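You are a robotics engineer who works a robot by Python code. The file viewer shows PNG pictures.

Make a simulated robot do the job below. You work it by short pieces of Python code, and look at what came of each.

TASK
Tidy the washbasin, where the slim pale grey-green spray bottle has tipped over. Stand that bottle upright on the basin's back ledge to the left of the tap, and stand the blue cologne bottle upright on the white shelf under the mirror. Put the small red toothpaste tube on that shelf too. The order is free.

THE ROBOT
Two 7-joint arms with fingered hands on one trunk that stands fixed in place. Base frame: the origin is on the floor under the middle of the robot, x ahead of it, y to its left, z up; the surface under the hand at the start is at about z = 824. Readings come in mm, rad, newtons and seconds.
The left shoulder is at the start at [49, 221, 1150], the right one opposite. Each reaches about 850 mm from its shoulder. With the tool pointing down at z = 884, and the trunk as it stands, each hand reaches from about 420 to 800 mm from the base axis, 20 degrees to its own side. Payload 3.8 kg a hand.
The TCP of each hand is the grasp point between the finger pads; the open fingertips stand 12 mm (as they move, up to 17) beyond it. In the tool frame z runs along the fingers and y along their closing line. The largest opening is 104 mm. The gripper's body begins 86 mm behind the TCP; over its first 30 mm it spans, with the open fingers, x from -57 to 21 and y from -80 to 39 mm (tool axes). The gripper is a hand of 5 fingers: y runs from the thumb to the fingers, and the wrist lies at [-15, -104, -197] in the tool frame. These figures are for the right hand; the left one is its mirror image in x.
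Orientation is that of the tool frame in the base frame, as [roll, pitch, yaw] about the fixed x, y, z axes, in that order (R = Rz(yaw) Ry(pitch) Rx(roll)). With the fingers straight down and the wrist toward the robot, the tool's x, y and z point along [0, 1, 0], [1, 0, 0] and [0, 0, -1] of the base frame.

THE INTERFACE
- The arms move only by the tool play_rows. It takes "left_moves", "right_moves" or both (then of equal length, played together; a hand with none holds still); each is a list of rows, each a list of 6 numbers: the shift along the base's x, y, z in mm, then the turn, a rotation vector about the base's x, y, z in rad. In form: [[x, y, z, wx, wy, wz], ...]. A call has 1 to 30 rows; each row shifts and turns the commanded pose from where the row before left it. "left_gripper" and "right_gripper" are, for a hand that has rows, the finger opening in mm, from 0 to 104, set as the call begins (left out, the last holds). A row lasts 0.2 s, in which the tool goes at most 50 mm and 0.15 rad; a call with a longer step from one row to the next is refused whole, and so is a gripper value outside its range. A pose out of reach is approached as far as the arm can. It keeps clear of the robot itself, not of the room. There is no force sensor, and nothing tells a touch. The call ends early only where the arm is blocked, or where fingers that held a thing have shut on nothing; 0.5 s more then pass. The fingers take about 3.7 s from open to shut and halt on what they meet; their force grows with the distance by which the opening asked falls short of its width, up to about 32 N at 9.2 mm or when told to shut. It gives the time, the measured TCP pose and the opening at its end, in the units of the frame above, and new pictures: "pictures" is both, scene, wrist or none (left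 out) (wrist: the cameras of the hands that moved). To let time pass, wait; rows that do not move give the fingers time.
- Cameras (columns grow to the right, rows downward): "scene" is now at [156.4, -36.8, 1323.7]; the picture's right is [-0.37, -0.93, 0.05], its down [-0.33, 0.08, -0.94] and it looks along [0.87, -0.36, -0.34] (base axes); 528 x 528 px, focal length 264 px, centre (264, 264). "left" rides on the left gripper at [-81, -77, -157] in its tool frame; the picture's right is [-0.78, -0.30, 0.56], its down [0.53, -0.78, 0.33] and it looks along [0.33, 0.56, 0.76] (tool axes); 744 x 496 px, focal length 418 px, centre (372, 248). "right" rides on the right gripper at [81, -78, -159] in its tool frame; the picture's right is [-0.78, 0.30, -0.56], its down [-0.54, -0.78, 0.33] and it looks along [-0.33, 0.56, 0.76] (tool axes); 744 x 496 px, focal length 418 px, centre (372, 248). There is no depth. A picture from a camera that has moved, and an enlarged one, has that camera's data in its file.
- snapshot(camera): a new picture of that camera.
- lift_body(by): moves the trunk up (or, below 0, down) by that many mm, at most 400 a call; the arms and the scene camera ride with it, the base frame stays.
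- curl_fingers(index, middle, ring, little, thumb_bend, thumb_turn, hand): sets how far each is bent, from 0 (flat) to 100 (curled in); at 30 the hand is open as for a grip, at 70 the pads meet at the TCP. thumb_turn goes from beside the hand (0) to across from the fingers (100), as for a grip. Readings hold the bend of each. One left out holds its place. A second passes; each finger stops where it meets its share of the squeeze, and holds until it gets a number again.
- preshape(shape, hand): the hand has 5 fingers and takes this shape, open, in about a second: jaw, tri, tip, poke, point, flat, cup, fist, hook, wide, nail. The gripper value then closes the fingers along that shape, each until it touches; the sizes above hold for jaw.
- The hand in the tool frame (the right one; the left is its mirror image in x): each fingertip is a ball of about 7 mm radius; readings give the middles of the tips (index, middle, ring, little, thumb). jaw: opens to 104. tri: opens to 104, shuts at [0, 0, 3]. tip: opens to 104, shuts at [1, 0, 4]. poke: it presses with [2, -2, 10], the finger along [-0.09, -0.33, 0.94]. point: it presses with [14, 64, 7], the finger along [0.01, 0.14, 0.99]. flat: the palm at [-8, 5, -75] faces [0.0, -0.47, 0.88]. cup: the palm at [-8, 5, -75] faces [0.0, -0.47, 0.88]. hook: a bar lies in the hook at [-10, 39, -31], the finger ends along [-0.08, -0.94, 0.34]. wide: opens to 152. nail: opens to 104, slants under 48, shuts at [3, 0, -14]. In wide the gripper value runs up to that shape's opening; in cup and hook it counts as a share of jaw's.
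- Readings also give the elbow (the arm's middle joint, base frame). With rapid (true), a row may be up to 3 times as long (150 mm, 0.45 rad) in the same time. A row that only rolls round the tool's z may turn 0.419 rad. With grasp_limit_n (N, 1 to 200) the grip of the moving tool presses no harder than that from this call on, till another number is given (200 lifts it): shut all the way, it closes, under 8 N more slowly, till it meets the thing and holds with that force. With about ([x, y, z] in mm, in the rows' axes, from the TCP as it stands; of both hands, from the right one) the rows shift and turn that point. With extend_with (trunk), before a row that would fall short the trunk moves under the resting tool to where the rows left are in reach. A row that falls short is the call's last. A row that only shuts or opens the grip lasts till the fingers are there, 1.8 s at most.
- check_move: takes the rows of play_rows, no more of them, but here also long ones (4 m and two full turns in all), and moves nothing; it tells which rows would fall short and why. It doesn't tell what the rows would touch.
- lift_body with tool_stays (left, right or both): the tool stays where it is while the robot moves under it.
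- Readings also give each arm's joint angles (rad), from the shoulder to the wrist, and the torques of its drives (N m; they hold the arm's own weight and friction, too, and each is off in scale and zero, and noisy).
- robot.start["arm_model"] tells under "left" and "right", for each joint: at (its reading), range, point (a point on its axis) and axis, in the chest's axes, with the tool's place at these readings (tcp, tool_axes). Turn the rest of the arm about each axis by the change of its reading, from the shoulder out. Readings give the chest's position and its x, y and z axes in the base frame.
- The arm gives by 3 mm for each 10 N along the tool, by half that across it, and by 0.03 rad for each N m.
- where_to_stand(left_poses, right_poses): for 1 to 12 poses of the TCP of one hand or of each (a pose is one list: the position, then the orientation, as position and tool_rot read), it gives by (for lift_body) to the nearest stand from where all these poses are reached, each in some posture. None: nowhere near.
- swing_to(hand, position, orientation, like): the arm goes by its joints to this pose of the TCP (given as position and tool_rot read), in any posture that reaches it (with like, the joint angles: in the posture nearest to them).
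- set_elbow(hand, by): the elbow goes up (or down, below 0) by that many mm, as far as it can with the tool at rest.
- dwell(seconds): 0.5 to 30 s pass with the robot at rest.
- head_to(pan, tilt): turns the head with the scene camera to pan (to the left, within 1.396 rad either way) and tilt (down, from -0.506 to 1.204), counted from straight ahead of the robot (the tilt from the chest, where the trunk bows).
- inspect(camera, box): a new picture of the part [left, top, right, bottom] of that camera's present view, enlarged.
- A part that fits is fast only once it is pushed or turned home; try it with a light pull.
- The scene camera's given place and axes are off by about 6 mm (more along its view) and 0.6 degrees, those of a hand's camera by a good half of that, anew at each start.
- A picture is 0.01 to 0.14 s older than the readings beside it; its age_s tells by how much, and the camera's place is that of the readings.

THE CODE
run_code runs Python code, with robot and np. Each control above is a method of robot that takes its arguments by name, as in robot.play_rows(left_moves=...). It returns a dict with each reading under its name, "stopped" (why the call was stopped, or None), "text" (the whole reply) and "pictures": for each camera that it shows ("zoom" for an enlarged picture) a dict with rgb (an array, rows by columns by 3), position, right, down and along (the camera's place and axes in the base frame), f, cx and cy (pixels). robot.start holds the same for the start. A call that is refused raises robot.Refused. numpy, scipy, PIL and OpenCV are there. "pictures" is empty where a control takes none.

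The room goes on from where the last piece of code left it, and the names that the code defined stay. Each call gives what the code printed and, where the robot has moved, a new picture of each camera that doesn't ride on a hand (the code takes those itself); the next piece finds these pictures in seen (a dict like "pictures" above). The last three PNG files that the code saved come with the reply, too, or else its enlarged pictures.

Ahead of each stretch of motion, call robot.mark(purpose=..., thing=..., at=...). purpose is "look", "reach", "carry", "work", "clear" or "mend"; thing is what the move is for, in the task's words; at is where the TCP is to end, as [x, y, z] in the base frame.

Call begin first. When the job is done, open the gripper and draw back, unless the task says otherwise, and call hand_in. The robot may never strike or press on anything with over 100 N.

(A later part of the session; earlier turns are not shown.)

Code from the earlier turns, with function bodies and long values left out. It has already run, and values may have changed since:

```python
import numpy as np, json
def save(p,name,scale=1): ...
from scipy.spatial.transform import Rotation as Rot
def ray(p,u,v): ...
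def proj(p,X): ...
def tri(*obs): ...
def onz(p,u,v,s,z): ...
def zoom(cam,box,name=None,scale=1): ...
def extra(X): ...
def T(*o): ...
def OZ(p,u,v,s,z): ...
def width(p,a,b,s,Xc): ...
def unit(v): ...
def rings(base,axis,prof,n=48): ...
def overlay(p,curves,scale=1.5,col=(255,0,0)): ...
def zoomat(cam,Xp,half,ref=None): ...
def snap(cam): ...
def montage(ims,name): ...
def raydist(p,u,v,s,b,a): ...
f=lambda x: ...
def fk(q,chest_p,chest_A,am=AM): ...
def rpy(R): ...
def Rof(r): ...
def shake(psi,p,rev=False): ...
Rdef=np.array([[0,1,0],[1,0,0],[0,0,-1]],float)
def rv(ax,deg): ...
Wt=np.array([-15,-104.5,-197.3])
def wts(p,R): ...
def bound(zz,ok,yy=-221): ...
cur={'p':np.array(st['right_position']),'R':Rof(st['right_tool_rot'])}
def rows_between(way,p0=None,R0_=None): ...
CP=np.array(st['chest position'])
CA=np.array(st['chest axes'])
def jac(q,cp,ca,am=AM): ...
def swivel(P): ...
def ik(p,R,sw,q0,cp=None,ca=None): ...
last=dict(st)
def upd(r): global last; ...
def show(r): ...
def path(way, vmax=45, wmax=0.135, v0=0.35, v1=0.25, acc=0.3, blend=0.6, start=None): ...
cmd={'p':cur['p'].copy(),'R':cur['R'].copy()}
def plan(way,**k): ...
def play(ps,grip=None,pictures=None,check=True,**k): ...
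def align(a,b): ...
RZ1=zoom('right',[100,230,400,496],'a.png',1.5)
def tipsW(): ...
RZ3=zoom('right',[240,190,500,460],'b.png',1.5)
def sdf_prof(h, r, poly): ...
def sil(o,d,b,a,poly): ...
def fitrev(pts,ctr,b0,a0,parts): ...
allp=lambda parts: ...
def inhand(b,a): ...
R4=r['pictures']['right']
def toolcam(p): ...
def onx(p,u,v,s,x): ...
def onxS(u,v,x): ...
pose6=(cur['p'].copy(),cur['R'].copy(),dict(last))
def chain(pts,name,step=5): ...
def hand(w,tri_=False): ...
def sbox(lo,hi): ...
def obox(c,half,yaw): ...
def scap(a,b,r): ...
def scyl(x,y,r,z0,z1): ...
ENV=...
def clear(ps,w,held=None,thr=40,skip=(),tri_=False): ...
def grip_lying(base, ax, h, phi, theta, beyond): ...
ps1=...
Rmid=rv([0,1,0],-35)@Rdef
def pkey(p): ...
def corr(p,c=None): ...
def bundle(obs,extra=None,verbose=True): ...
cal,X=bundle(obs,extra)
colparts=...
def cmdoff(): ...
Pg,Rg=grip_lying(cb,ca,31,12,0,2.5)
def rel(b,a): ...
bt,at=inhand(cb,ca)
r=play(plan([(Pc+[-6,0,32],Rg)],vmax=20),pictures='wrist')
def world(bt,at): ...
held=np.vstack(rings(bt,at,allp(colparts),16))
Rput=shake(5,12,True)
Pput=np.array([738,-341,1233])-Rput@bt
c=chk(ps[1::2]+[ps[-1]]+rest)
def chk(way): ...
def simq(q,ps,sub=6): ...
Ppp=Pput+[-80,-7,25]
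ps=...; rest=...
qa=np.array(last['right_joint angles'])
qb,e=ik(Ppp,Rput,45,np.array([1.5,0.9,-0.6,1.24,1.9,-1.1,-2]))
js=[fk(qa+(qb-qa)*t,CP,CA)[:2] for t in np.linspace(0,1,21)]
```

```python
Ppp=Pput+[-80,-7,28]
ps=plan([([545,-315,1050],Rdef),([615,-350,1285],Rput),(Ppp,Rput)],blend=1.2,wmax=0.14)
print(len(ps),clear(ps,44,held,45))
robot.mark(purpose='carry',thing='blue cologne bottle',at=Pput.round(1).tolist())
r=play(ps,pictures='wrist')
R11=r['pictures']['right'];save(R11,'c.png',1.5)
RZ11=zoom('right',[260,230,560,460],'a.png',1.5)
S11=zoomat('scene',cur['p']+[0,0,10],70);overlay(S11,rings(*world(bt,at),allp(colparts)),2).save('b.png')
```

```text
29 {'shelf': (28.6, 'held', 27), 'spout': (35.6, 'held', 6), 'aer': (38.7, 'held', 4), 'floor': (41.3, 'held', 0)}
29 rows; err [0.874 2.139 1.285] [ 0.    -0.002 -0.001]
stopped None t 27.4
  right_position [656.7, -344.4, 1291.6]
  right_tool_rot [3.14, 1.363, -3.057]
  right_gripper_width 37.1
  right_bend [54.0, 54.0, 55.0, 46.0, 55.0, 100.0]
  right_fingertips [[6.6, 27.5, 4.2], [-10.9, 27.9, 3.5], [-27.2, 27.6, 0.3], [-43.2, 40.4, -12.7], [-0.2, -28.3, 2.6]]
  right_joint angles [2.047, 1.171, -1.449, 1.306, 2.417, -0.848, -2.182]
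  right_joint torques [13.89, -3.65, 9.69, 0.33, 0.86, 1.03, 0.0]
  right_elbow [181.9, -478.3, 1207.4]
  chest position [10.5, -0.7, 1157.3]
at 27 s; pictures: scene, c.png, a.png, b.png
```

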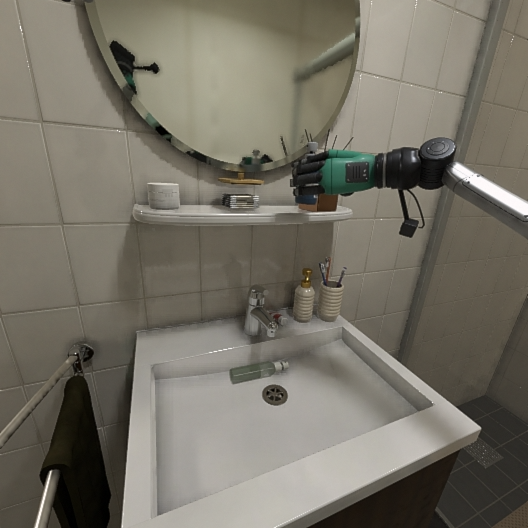

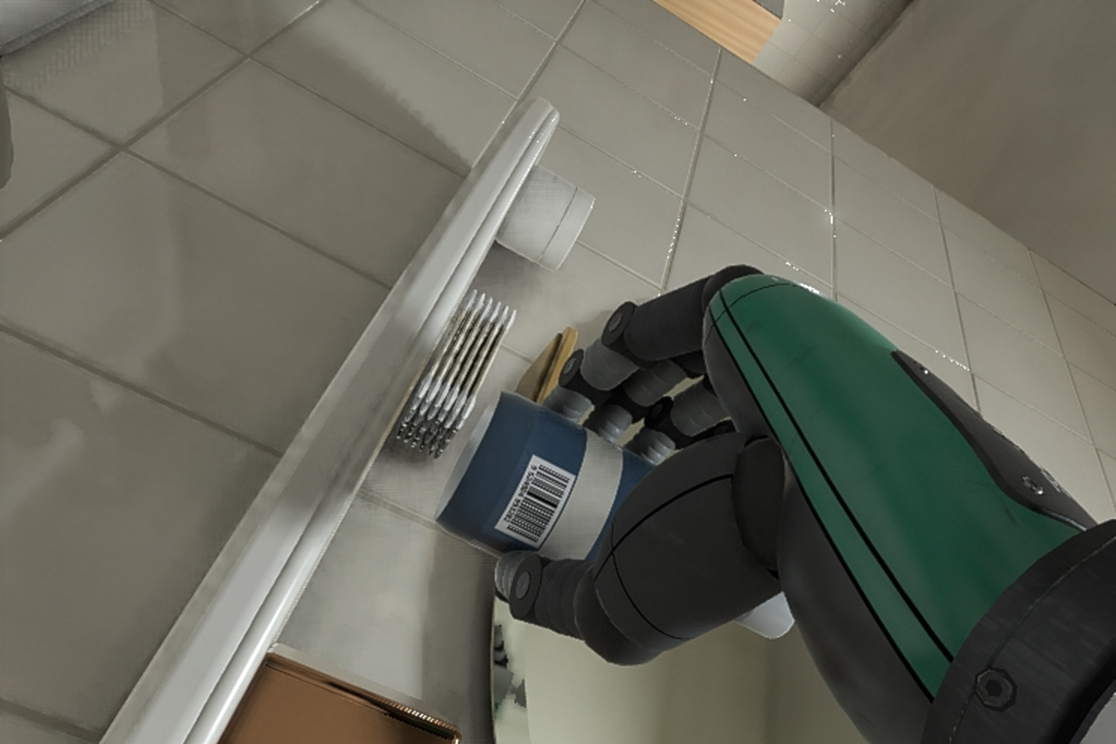

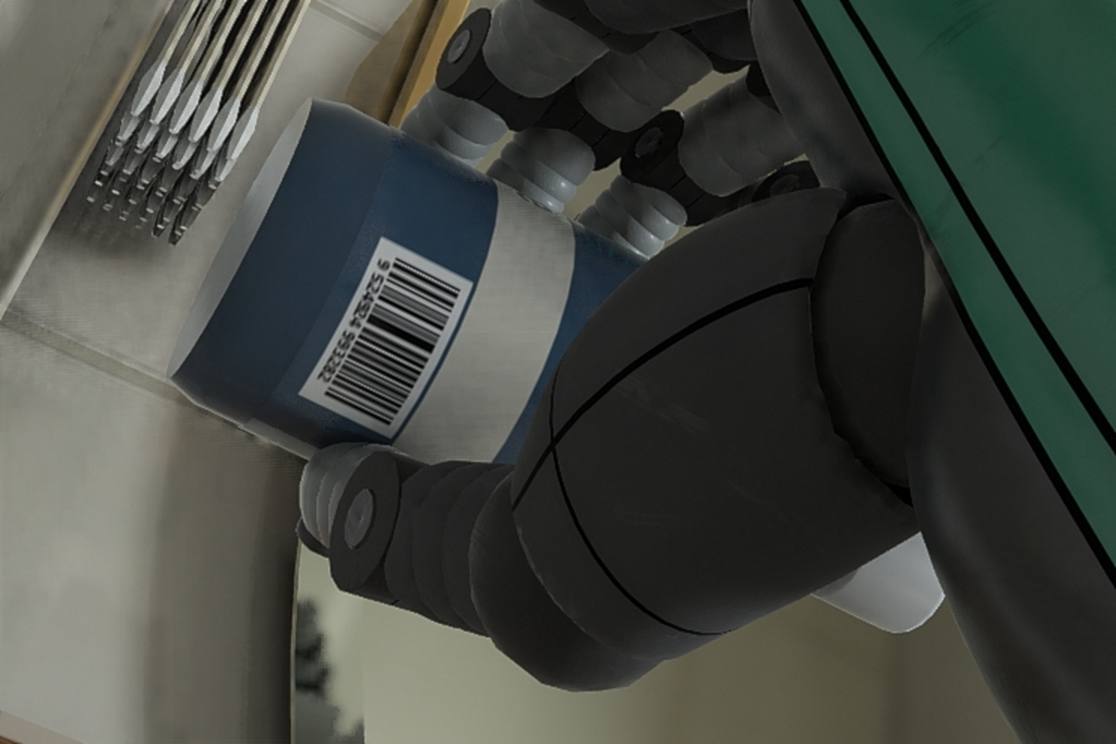

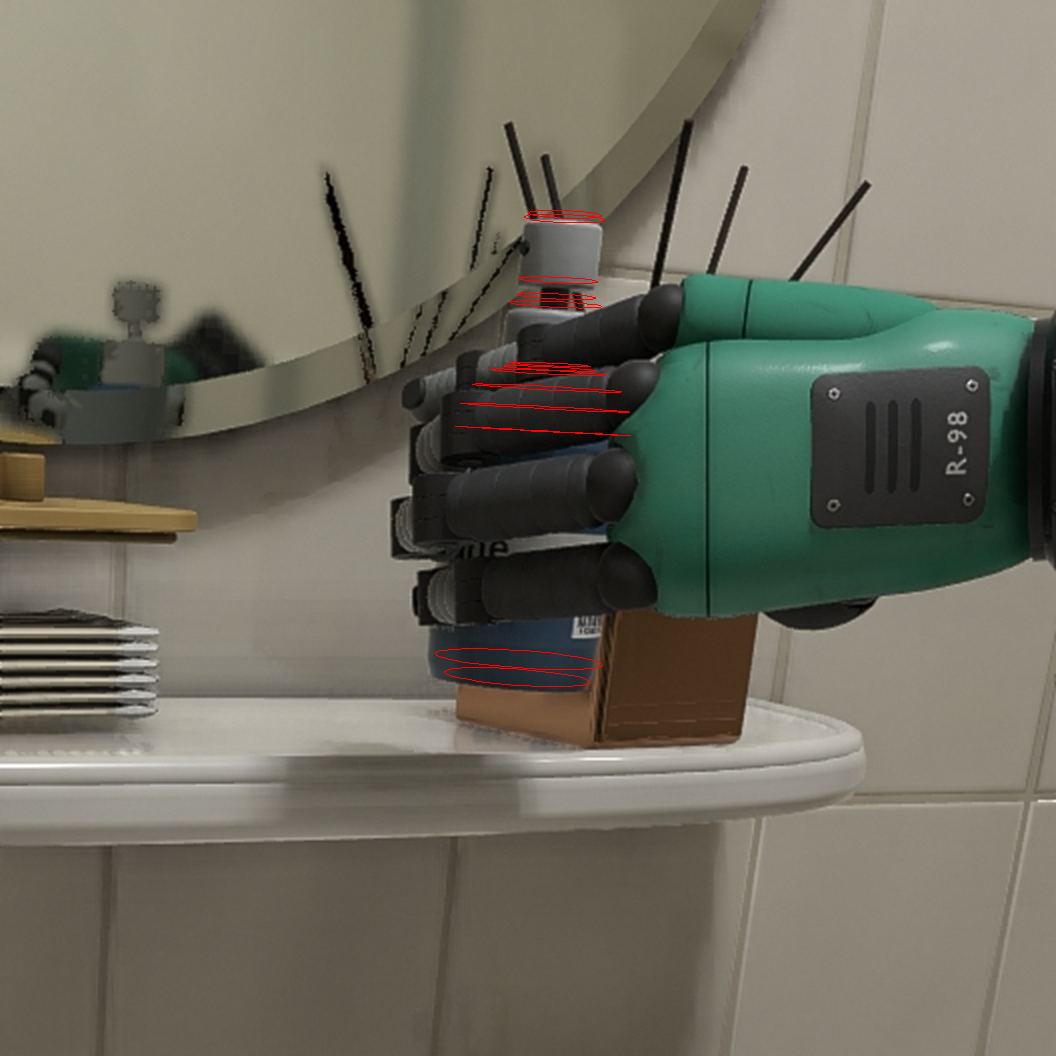

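```python
colparts={'body':[(0,20.5),(5,23.4),(65,23.6),(71,22.6),(76,20),(80,15.5),(82,11)],'collar':[(81,12.3),(97,12.3),(99,10.5)],'cap':[(103,10.4),(118,10.4),(119,9.5)]}
b,a=fitrev([(S11,2,'body',[(430,635),(429,665),(445,683),(580,692),(600,645)]),(S11,2,'cap',[(523,240),(521,275),(602,235),(599,280),(565,217)]),
 (RZ11,1.5,'body',[(311,98),(168,376),(225,240),(345,104),(420,141),(620,245),(260,437),(300,457)]),(RZ11,1.5,'cap',[(850,613),(900,633),(935,608)])],[],*world(bt,at),colparts)
bt,at=inhand(b,a);print(bt,at)
def OX(p,u,v,s,x):
    o,d=ray(corr(p),u/s,v/s);return (o+d*(x-o[0])/d[0]).round(1)
print('shelf back',OX(S11,300,699,2,845),OX(S11,590,747,2,710),OX(S11,457,720,2,778),'rim',OX(S11,300,758,2,690))
print([OZ(R4,u,v,1.5,1233) for u,v in [(245,560),(400,372),(425,735),(495,615),(575,465),(452,434),(568,447)]])
cv=rings(b,a,allp(colparts));overlay(RZ11,cv,1.5).save('a.png')
```

```text
base [ 660.562 -344.472 1260.723] axis [-0.014 -0.015  1.   ] res [ 0.4  0.9  0.9  0.5  0.5  0.3 -0.3 -0.6  0.1  1.2  0.6  0.4 -1.4  0.2  0.3  0.2  0.5  0.6  0.1  0.3  0.2]
[29.42  -0.414 10.129] [-0.975 -0.013 -0.221]
shelf back [ 845.  -366.  1230.8] [ 710.  -406.8 1234. ] [ 778.  -395.7 1232.7] rim [ 690.  -294.3 1234.6]
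[array([ 843.3, -289.9, 1233. ]), array([ 843.4, -421.8, 1233. ]), array([ 700.5, -272.8, 1233. ]), array([ 700.4, -323. , 1233. ]), array([ 703.8, -400.4, 1233. ]), array([ 779.3, -394.3, 1233. ]), array([ 712.4, -408.4, 1233. ])]
at 27 s; pictures: a.png
```

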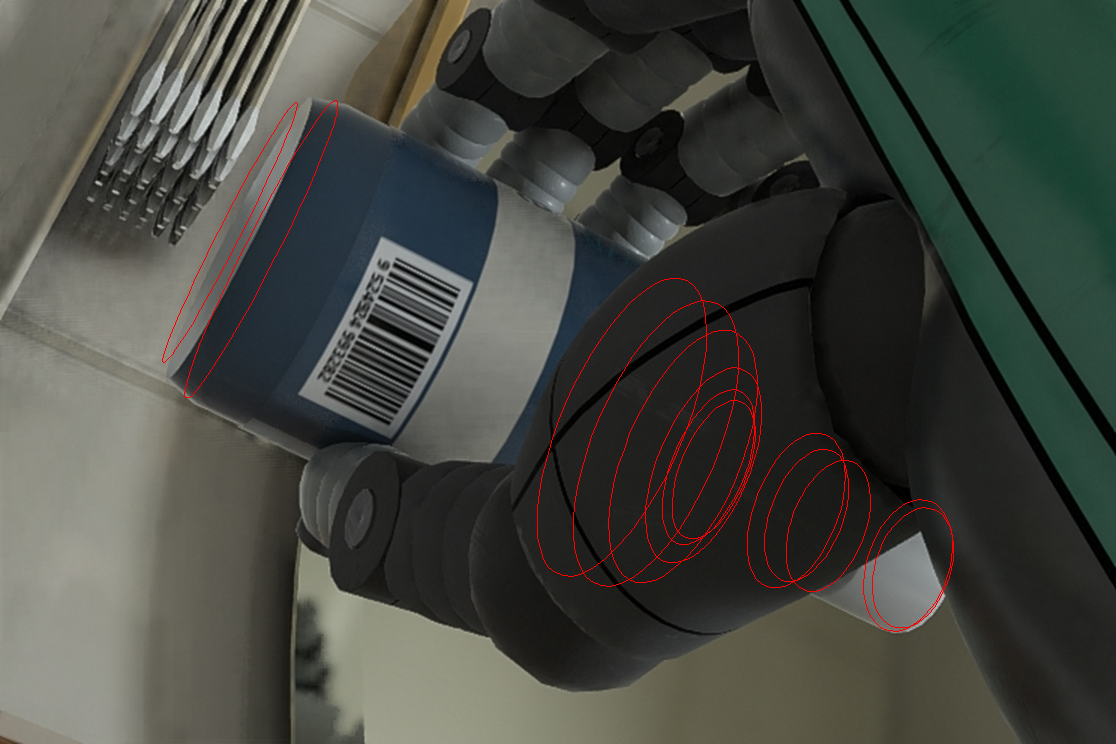

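```python
Rput=align(cur['R']@at,[0,0,1])@cmd['R']
held=np.vstack(rings(bt,at,allp(colparts),16))
Pput=np.array([744,-340,1231])-Rput@bt;print(Pput)
ps=plan([(Pput+[0,0,20],Rput),(Pput+[0,0,5],Rput)],vmax=25,blend=0.35,v1=0.2)+[(Pput+[0,0,2],Rput),(Pput,Rput)]
print(np.array([p for p,_ in ps]).round(1),clear(ps,42,held),clear([(Pput,Rput)],62))
robot.mark(purpose='carry',thing='blue cologne bottle',at=Pput.round(1).tolist())
r=play(ps,pictures='wrist')
save(r['pictures']['right'],'c.png',1.5)
RZ12=zoom('right',[260,230,560,460],'a.png',1.5)
S12=zoomat('scene',cur['p']+[0,0,20],44);save(S12,'b.png',2)
```

```text
[ 740.61  -339.465 1261.928]
[[ 663.7 -345.9 1289.5]
 [ 678.2 -344.7 1288.1]
 [ 699.5 -342.9 1286. ]
 [ 721.8 -341.  1283.7]
 [ 736.7 -339.8 1279.2]
 [ 740.2 -339.5 1271. ]
 [ 740.6 -339.5 1266.9]
 [ 740.6 -339.5 1263.9]
 [ 740.6 -339.5 1261.9]] {'shelf': (-1.0, 'held', 8), 'diff': (15.2, 'thumb', 6), 'swab': (18.1, 'middle', 6), 'sticks': (22.9, 'held', 3)} {'swab': (10.4, 'ring', 0), 'diff': (12.5, 'thumb', 0), 'shelf': (15.3, 'index', 0)}
9 rows; err [ 0.79   1.165 -0.728] [ 0.001 -0.002  0.   ]
stopped None t 29.6
  right_position [741.4, -338.3, 1261.2]
  right_tool_rot [-3.084, 1.348, -2.998]
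  right_gripper_width 37.1
  right_bend [54.0, 54.0, 55.0, 46.0, 55.0, 100.0]
  right_fingertips [[6.6, 27.5, 4.2], [-10.9, 27.9, 3.5], [-27.2, 27.6, 0.3], [-43.2, 40.4, -12.7], [-0.2, -28.3, 2.6]]
  right_joint angles [1.941, 0.853, -1.384, 0.843, 2.449, -0.937, -2.375]
  right_joint torques [16.18, -2.29, 6.88, 0.89, 0.78, 0.46, 0.1]
  right_elbow [253.0, -423.0, 1205.9]
  chest position [9.8, -0.4, 1156.2]
at 30 s; pictures: scene, c.png, a.png, b.png
```

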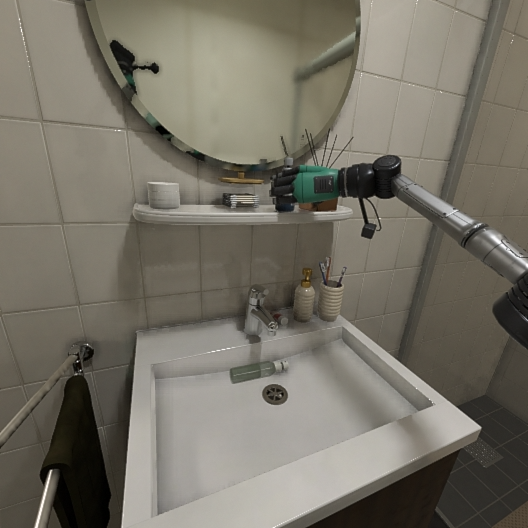

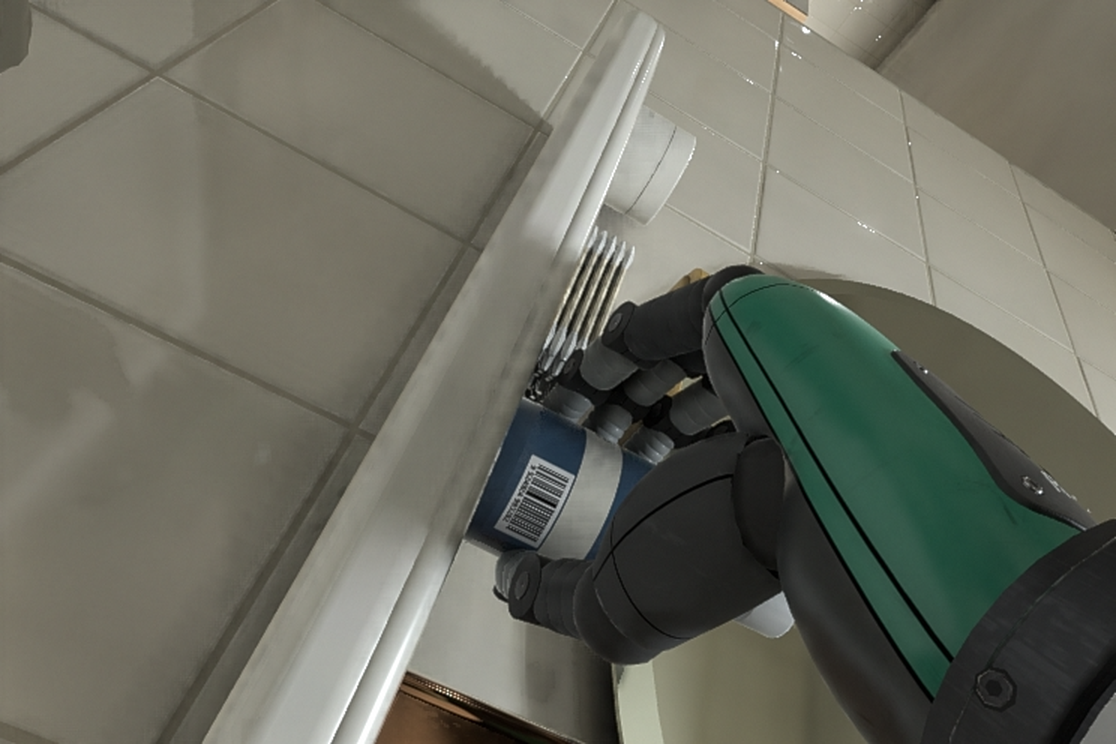

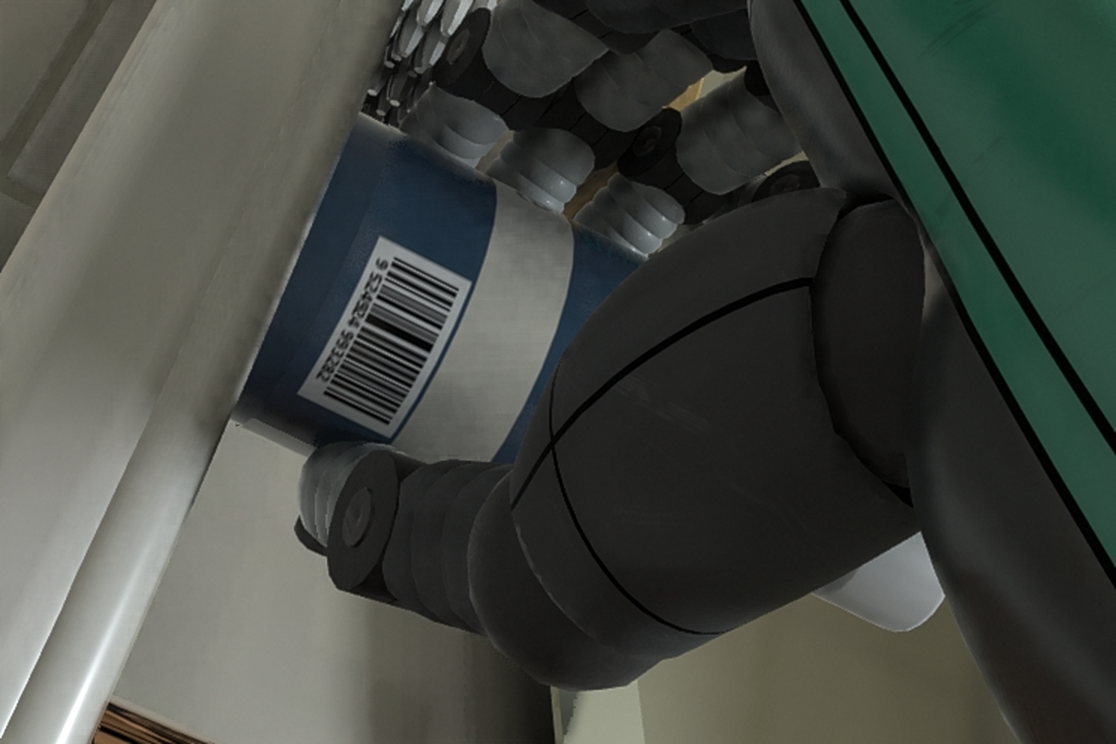

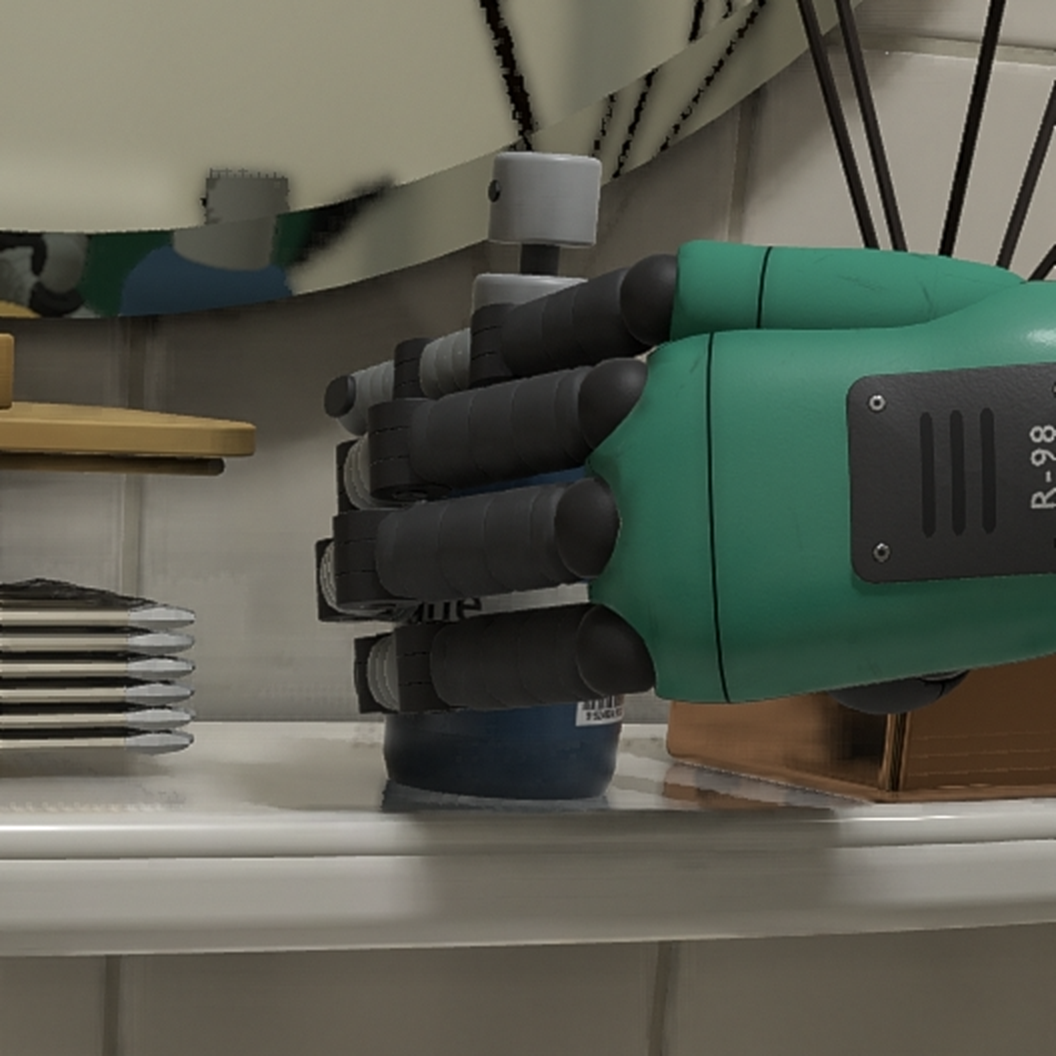

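```python
colW=world(bt,at)[0];print(colW)
ENV['cologne']=scyl(colW[0],colW[1],23.6,1232,1312)
for k,f in {'ledge':sbox([702,-580,700],[860,30,889.5]),'front':sbox([334,-580,600],[401,30,889.5]),'floor':lambda P:P[:,2]-(819+np.minimum(4.5e-4*(P[:,1]+276)**2,35)),
 'spout':scap([635,-275.6,982],[733,-275.6,970],18),'aer':scyl(636,-275.6,12,955,982),'tap':scap([761,-275.6,892],[743,-275.6,1017],27),'lever':scap([688,-275.6,1046],[748,-275.6,1034],11),'soap':scyl(779.5,-446,31.5,889,1007),'wall':lambda P:844-P[:,0]}.items(): ENV[k]=f
back=unit(Rput[:,2]*[1,1,0])
Pb=Pput-105*back+[0,0,6]
ps=plan([(Pb,Rput)],vmax=35)
print(clear(ps,62))
robot.mark(purpose='clear',thing='blue cologne bottle',at=Pb.round(1).tolist())
r=play([(Pput,Rput)],grip=62,pictures='wrist')
save(r['pictures']['right'],'c.png',1.5)
S13=zoomat('scene',cur['p']+[0,0,20],44);save(S13,'b.png',2)
```

```text
[ 744.847 -338.809 1230.278]
{'cologne': (7.6, 'middle', 0), 'diff': (14.6, 'thumb', 0), 'shelf': (15.9, 'index', 0), 'swab': (18.5, 'middle', 0)}
1 rows; err [ 0.69   1.065 -1.228] [0.002 0.001 0.002]
stopped None t 31.1
  right_position [741.3, -338.4, 1260.7]
  right_tool_rot [-3.091, 1.345, -3.003]
  right_gripper_width 63.0
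  right_bend [46.0, 46.0, 46.0, 42.0, 46.0, 99.0]
  right_fingertips [[6.2, 37.5, 4.2], [-11.3, 39.2, 3.6], [-27.4, 38.3, -0.4], [-41.6, 47.0, -13.3], [0.1, -39.1, 3.1]]
  right_joint angles [1.941, 0.855, -1.384, 0.843, 2.449, -0.937, -2.375]
  right_joint torques [17.15, -2.37, 7.02, 1.23, 0.8, 0.64, 0.12]
  right_elbow [253.4, -419.7, 1201.5]
  chest position [10.1, -0.7, 1156.1]
at 31 s; pictures: scene, c.png, b.png
```

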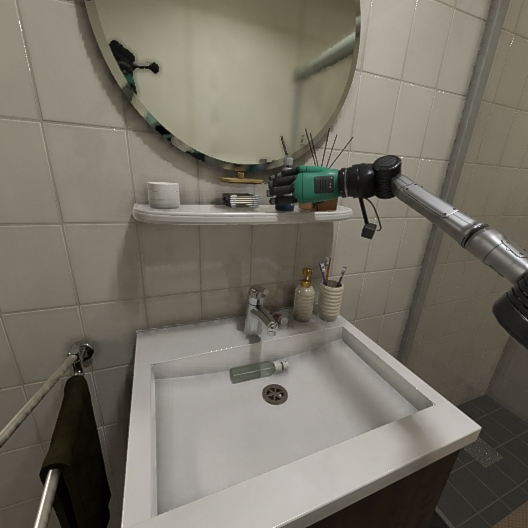

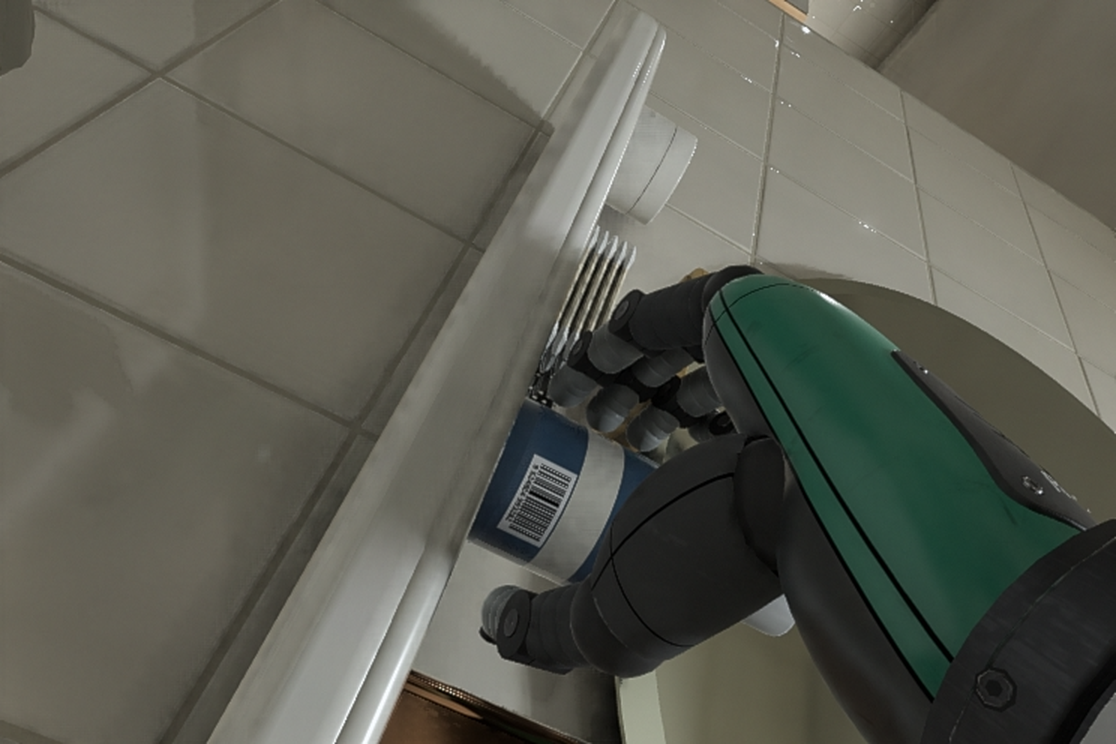

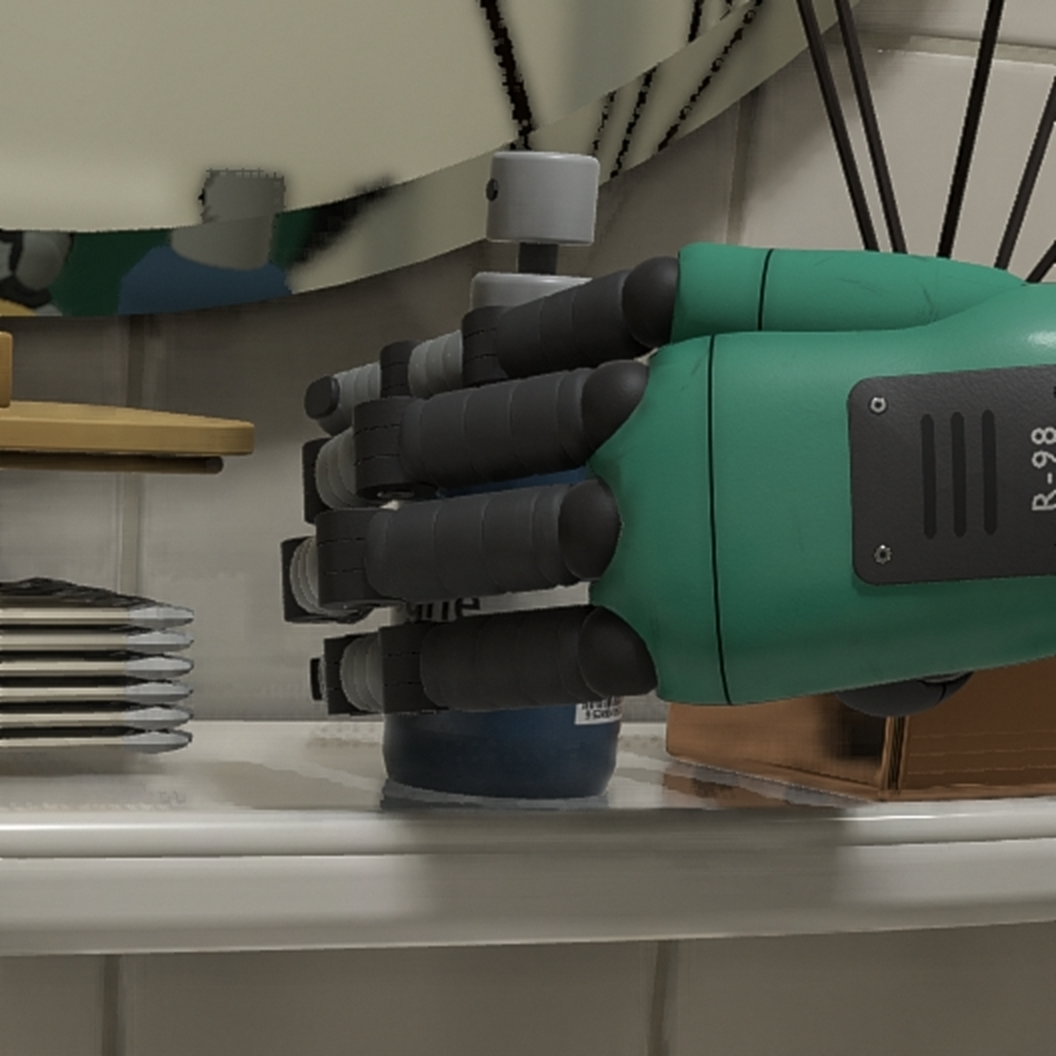

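```python
tcap=X['tubecap'];tcr=(X['crimpL']+X['crimpR'])/2;tax=unit(tcr-tcap);print(tcap,tcr,tax,np.linalg.norm(tcr-tcap))
print('cap dia',width(RZ1,(406,82),(400,181),1.5,tcap),width(RZ3,(258,319),(240,412),1.5,tcap))
tprof=[(0,11),(1,12),(19,12),(22,11.5)]
overlay(RZ3,rings(tcap,tax,tprof)+[np.array([tcap,tcr])],1.5).crop((0,200,400,500)).resize((800,600)).save('a.png')
sh=np.array([49.5,-221.5,1151])
for p in (28,33,38):
  for psi in (0,-5,-10):
    for th in (0,8):
        R=rv([1,0,0],-th)@shake(psi,p,True);P=tcap+13*tax+[0,0,3];w=P+R@Wt
        tp=np.array([[6,19,3.7],[-11,19,4],[0,-19,3]])@R.T+P-tcap;h=tp@tax;v=(tp-h[:,None]*tax)[:,2]
        print(p,psi,th,round(np.linalg.norm(w-sh)),h.round(0),v.round(1),clear([(P,R)],44,thr=30,tri_=True))
```

```text
[ 754.732 -371.65   905.573] [ 836.767 -371.519  892.439] [ 0.987  0.002 -0.158] 83.08027434121759
cap dia 23.9 24.1
28 0 0 623 [14. 20. 15.] [-3.9 11.9  2. ] {'ledge': (2.6, 'index', 0), 'soap': (4.2, 'thumb', 0), 'tap': (12.7, 'middle', 0), 'plug': (27.1, 'middle', 0)}
28 0 8 613 [15. 20. 15.] [-6.4  9.3  4.6] {'ledge': (-1.4, 'index', 0), 'soap': (4.8, 'thumb', 0), 'tap': (9.9, 'middle', 0), 'plug': (26.6, 'middle', 0)}
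28 -5 0 609 [16. 22. 14.] [-3.6 12.2  1.7] {'ledge': (2.6, 'index', 0), 'soap': (5.6, 'thumb', 0), 'tap': (9.5, 'middle', 0), 'plug': (25.6, 'middle', 0)}
28 -5 8 601 [16. 22. 13.] [-6.1  9.6  4.3] {'ledge': (-1.4, 'index', 0), 'soap': (5.8, 'thumb', 0), 'tap': (6.5, 'middle', 0), 'plug': (25.1, 'middle', 0)}
28 -10 0 597 [17. 23. 12.] [-3.3 12.4  1.4] {'ledge': (2.6, 'index', 0), 'soap': (6.6, 'thumb', 0), 'tap': (6.9, 'middle', 0), 'plug': (24.5, 'middle', 0)}
28 -10 8 589 [18. 23. 12.] [-5.8 10.   4.1] {'ledge': (-1.3, 'index', 0), 'tap': (3.8, 'middle', 0), 'soap': (6.8, 'thumb', 0), 'plug': (23.8, 'middle', 0), 'spout': (28.4, 'ring', 0)}
33 0 0 628 [14. 21. 15.] [-4.  11.3  1.7] {'ledge': (2.6, 'index', 0), 'soap': (4.0, 'thumb', 0), 'tap': (12.0, 'middle', 0), 'plug': (26.5, 'middle', 0)}
33 0 8 619 [14. 21. 15.] [-6.5  8.6  4.3] {'ledge': (-1.4, 'index', 0), 'soap': (4.8, 'thumb', 0), 'tap': (8.7, 'middle', 0), 'plug': (26.1, 'middle', 0)}
33 -5 0 615 [15. 22. 14.] [-3.7 11.5  1.5] {'ledge': (2.6, 'index', 0), 'soap': (5.6, 'thumb', 0), 'tap': (9.1, 'middle', 0), 'plug': (25.2, 'middle', 0)}
33 -5 8 606 [16. 23. 13.] [-6.2  9.   4.1] {'ledge': (-1.4, 'index', 0), 'tap': (5.8, 'middle', 0), 'soap': (5.8, 'thumb', 0), 'plug': (24.7, 'middle', 0)}
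33 -10 0 603 [17. 24. 12.] [-3.5 11.8  1.2] {'ledge': (2.6, 'index', 0), 'soap': (6.7, 'thumb', 0), 'tap': (7.0, 'middle', 0), 'plug': (23.9, 'middle', 0), 'spout': (29.6, 'middle', 0)}
33 -10 8 595 [17. 24. 12.] [-5.9  9.4  3.8] {'ledge': (-1.3, 'index', 0), 'tap': (3.5, 'middle', 0), 'soap': (6.8, 'thumb', 0), 'plug': (23.3, 'middle', 0), 'spout': (27.9, 'ring', 0)}
38 0 0 636 [13. 21. 15.] [-4.  10.5  1.5] {'ledge': (2.6, 'index', 0), 'soap': (3.8, 'thumb', 0), 'tap': (11.3, 'middle', 0), 'plug': (26.1, 'middle', 0), 'pump': (28.7, 'little', 0)}
38 0 8 626 [13. 22. 15.] [-6.5  7.9  4.1] {'ledge': (-1.3, 'index', 0), 'soap': (4.8, 'thumb', 0), 'tap': (7.7, 'middle', 0), 'plug': (25.7, 'middle', 0)}
38 -5 0 623 [15. 23. 13.] [-3.8 10.8  1.2] {'ledge': (2.6, 'index', 0), 'soap': (5.5, 'thumb', 0), 'tap': (9.0, 'middle', 0), 'plug': (24.8, 'middle', 0)}
38 -5 8 614 [15. 23. 13.] [-6.3  8.3  3.8] {'ledge': (-1.3, 'index', 0), 'tap': (5.2, 'middle', 0), 'soap': (5.8, 'thumb', 0), 'plug': (24.4, 'middle', 0), 'spout': (29.6, 'middle', 0)}
38 -10 0 611 [16. 24. 12.] [-3.5 11.   1. ] {'ledge': (2.6, 'index', 0), 'soap': (6.7, 'thumb', 0), 'tap': (7.3, 'middle', 0), 'plug': (23.4, 'middle', 0), 'spout': (29.3, 'middle', 0)}
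38 -10 8 602 [17. 25. 11.] [-6.   8.7  3.6] {'ledge': (-1.3, 'index', 0), 'tap': (3.5, 'middle', 0), 'soap': (6.8, 'thumb', 0), 'plug': (22.7, 'middle', 0), 'spout': (27.9, 'middle', 0)}
at 31 s; pictures: a.png
```

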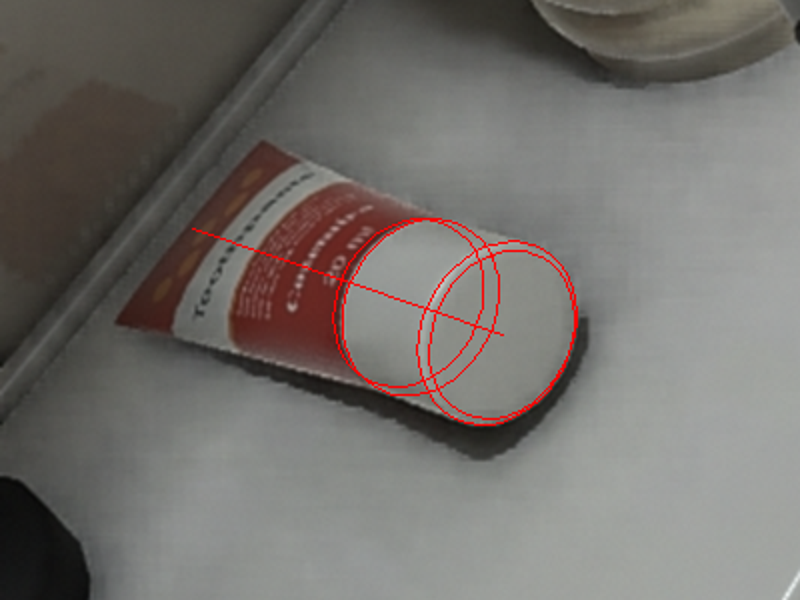

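```python
Pb=Pput-110*back+[0,0,4]
robot.mark(purpose='clear',thing='blue cologne bottle',at=Pb.round(1).tolist())
r=play(plan([(Pb,Rput)],vmax=38))
Rt=shake(-6,31,True);Pt=tcap+10*tax+[0,0,3]
robot.mark(purpose='reach',thing='small red toothpaste tube',at=Pt.round(1).tolist())
r=robot.preshape(shape='tri',hand='right');upd(r);show(r)
R14=snap('right');save(R14,'a.png',1.5)
S14=zoom('scene',[205,105,405,305],'b.png',2)
Ptp=Pt-55*unit([0.86,0,-0.5])
ps=plan([([635,-385,1050],Rt),(Ptp+[-25,-3,25],Rt),(Ptp,Rt)],blend=0.8)
print(len(ps),clear(ps[:8],104,tri_=True),clear(ps,50,tri_=True),clear(path([(Pt,Rt)],start=(Ptp,Rt),vmax=8),37,tri_=True))
print(chk(ps+[(Pt,Rt)]));print(simq(last['right_joint angles'],ps+[(Pt,Rt)]).round(2))
```

```text
6 rows; err [ 0.999  2.027 -2.828] [ 0.002 -0.001  0.003]
stopped None t 32.9
  right_position [632.0, -346.7, 1263.1]
  right_tool_rot [-3.089, 1.347, -3.0]
  right_gripper_width 62.5
  right_bend [46.0, 46.0, 46.0, 46.0, 46.0, 99.0]
  right_fingertips [[6.2, 37.5, 4.2], [-11.3, 39.2, 3.6], [-27.4, 38.3, -0.4], [-42.9, 40.7, -11.7], [0.1, -39.1, 3.1]]
  right_joint angles [1.979, 1.281, -1.408, 1.452, 2.395, -0.822, -2.164]
  right_joint torques [11.66, -2.94, 8.95, -0.17, 0.69, 0.73, 0.04]
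  right_elbow [155.2, -494.5, 1186.7]
  chest position [9.4, -0.1, 1156.3]
stopped None t 33.8
  right_position [631.8, -347.1, 1262.6]
  right_tool_rot [-3.089, 1.347, -3.0]
  right_gripper_width 96.5
  right_bend [32.0, 30.0, 92.0, 93.0, 33.0, 98.0]
  right_fingertips [[8.9, 58.0, 2.5], [-8.5, 59.2, 4.1], [-24.8, -7.0, -50.0], [-36.3, -8.8, -57.2], [0.0, -60.3, 1.6]]
  right_joint angles [1.979, 1.283, -1.408, 1.452, 2.396, -0.824, -2.166]
  right_joint torques [12.16, -2.54, 8.74, 0.16, 0.62, 0.8, 0.08]
  right_elbow [155.2, -494.5, 1186.7]
  chest position [9.4, -0.2, 1156.3]
11 {'spout': (18.4, 'index', 7), 'aer': (33.9, 'index', 7), 'lever': (34.6, 'middle', 6), 'tap': (36.7, 'middle', 7), 'shelf': (36.7, 'middle', 2)} {'spout': (17.1, 'middle', 9), 'tap': (28.6, 'middle', 10), 'ledge': (30.7, 'index', 10), 'soap': (35.9, 'thumb', 10), 'shelf': (36.2, 'middle', 2), 'aer': (39.3, 'middle', 8)} {'ledge': (3.0, 'index', 9), 'soap': (9.8, 'thumb', 9), 'tap': (10.5, 'middle', 9), 'spout': (19.8, 'middle', 0), 'plug': (29.9, 'middle', 9)}
every row is in reach
[[ 1.98  1.3  -1.42  1.47  2.38 -0.82 -2.14 75.78]
 [ 1.95  1.32 -1.44  1.5   2.37 -0.79 -2.13 77.66]
 [ 1.91  1.35 -1.48  1.53  2.35 -0.75 -2.1  80.35]
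 [ 1.87  1.37 -1.52  1.56  2.34 -0.71 -2.08 83.14]
 [ 1.83  1.38 -1.56  1.56  2.32 -0.67 -2.06 85.91]
 [ 1.78  1.36 -1.59  1.54  2.33 -0.63 -2.07 88.73]
 [ 1.71  1.31 -1.61  1.48  2.38 -0.58 -2.14 91.41]
 [ 1.63  1.22 -1.6   1.38  2.46 -0.55 -2.25 93.3 ]
 [ 1.55  1.13 -1.56  1.25  2.54 -0.54 -2.36 93.84]
 [ 1.5   1.06 -1.54  1.16  2.58 -0.55 -2.42 93.61]
 [ 1.48  1.03 -1.52  1.11  2.59 -0.56 -2.45 93.36]
 [ 1.43  0.74 -1.45  0.65  2.66 -0.72 -2.61 89.83]]
at 36 s; pictures: scene, a.png, b.png
```

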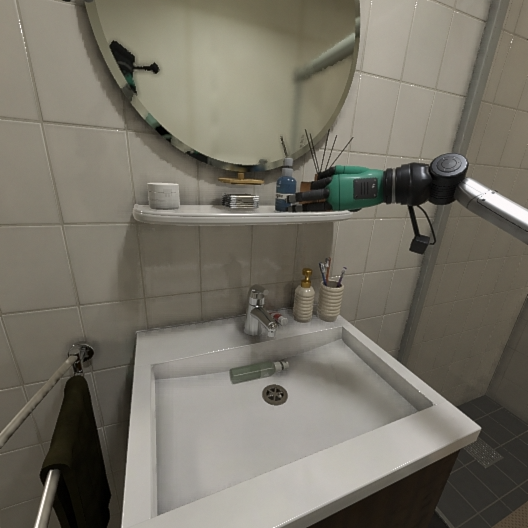

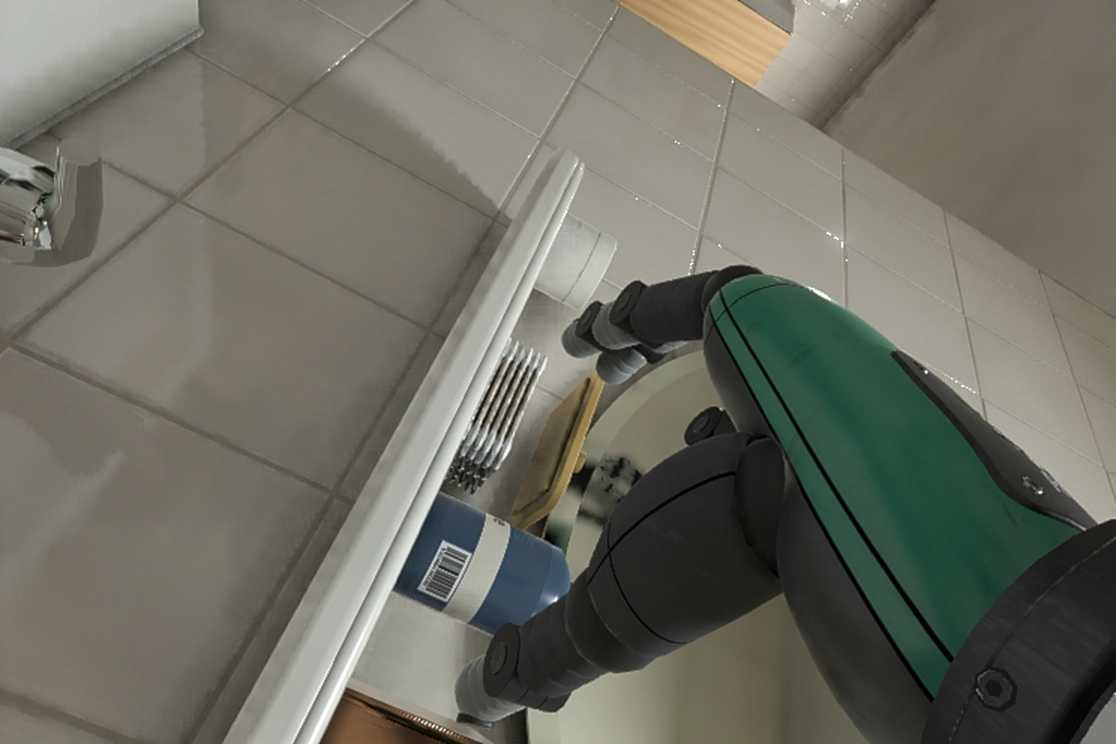

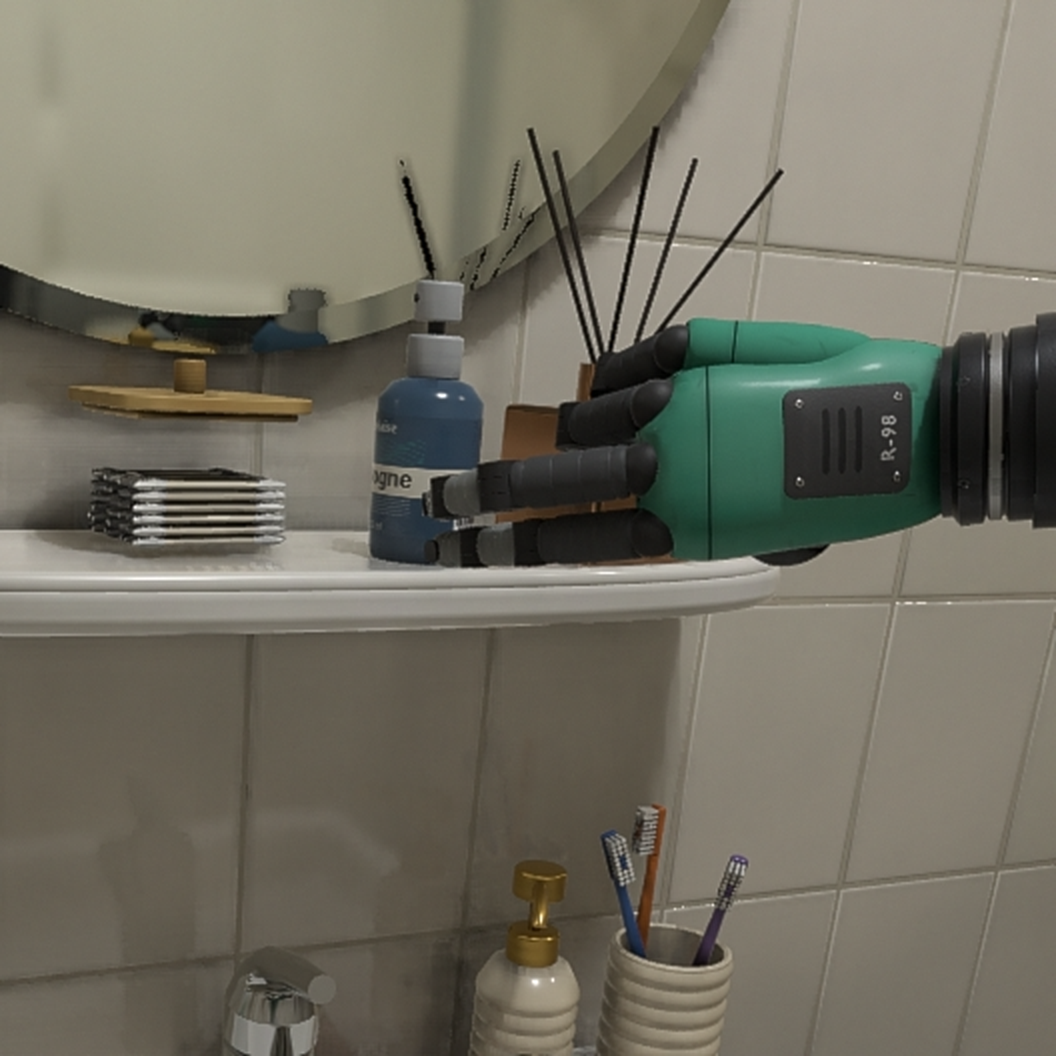

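```python
Pt=tcap+10*tax+[0,0,5];Ptp=Pt-55*unit([0.86,0,-0.5])
ps=plan([([632,-388,1050],Rt),(Ptp+[-25,-5,25],Rt),(Ptp,Rt)],blend=0.8,vmax=40)
robot.mark(purpose='reach',thing='small red toothpaste tube',at=Pt.round(1).tolist())
r=play(ps,grip=38,pictures='wrist')
R15=r['pictures']['right']
cv=rings(tcap,tax,tprof)+[np.array([tcap,tcr]),np.array([X['crimpL'],X['crimpR']])]+list(tipsW())+rings([779.5,-446,890],[0,0,1],[(0,28),(20,31.5),(60,31.5)])
overlay(R15,cv,1.5).save('a.png')
RZ15=zoomat('right',tcap,90,R15);overlay(RZ15,cv,1.5).save('b.png')
L15=zoomat('left',tcap,60);overlay(L15,cv,1.5).save('c.png')
```

```text
12 rows; err [-0.958  0.034 -0.437] [ 0.001 -0.001 -0.002]
stopped None t 39.7
  right_position [716.1, -371.6, 936.2]
  right_tool_rot [3.14, 1.031, 3.034]
  right_gripper_width 37.3
  right_bend [56.0, 55.0, 95.0, 96.0, 56.0, 100.0]
  right_fingertips [[9.0, 26.0, 5.0], [-9.0, 27.2, 4.0], [-25.1, -7.6, -56.4], [-37.0, -7.7, -62.0], [0.1, -26.9, 2.3]]
  right_joint angles [1.4, 1.023, -1.395, 1.114, 2.482, -0.578, -2.393]
  right_joint torques [16.24, 3.07, 8.17, 1.45, 0.49, 0.44, 0.13]
  right_elbow [219.0, -454.8, 1101.9]
  chest position [9.7, 0.4, 1156.0]
at 40 s; pictures: scene, a.png, b.png, c.png
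```

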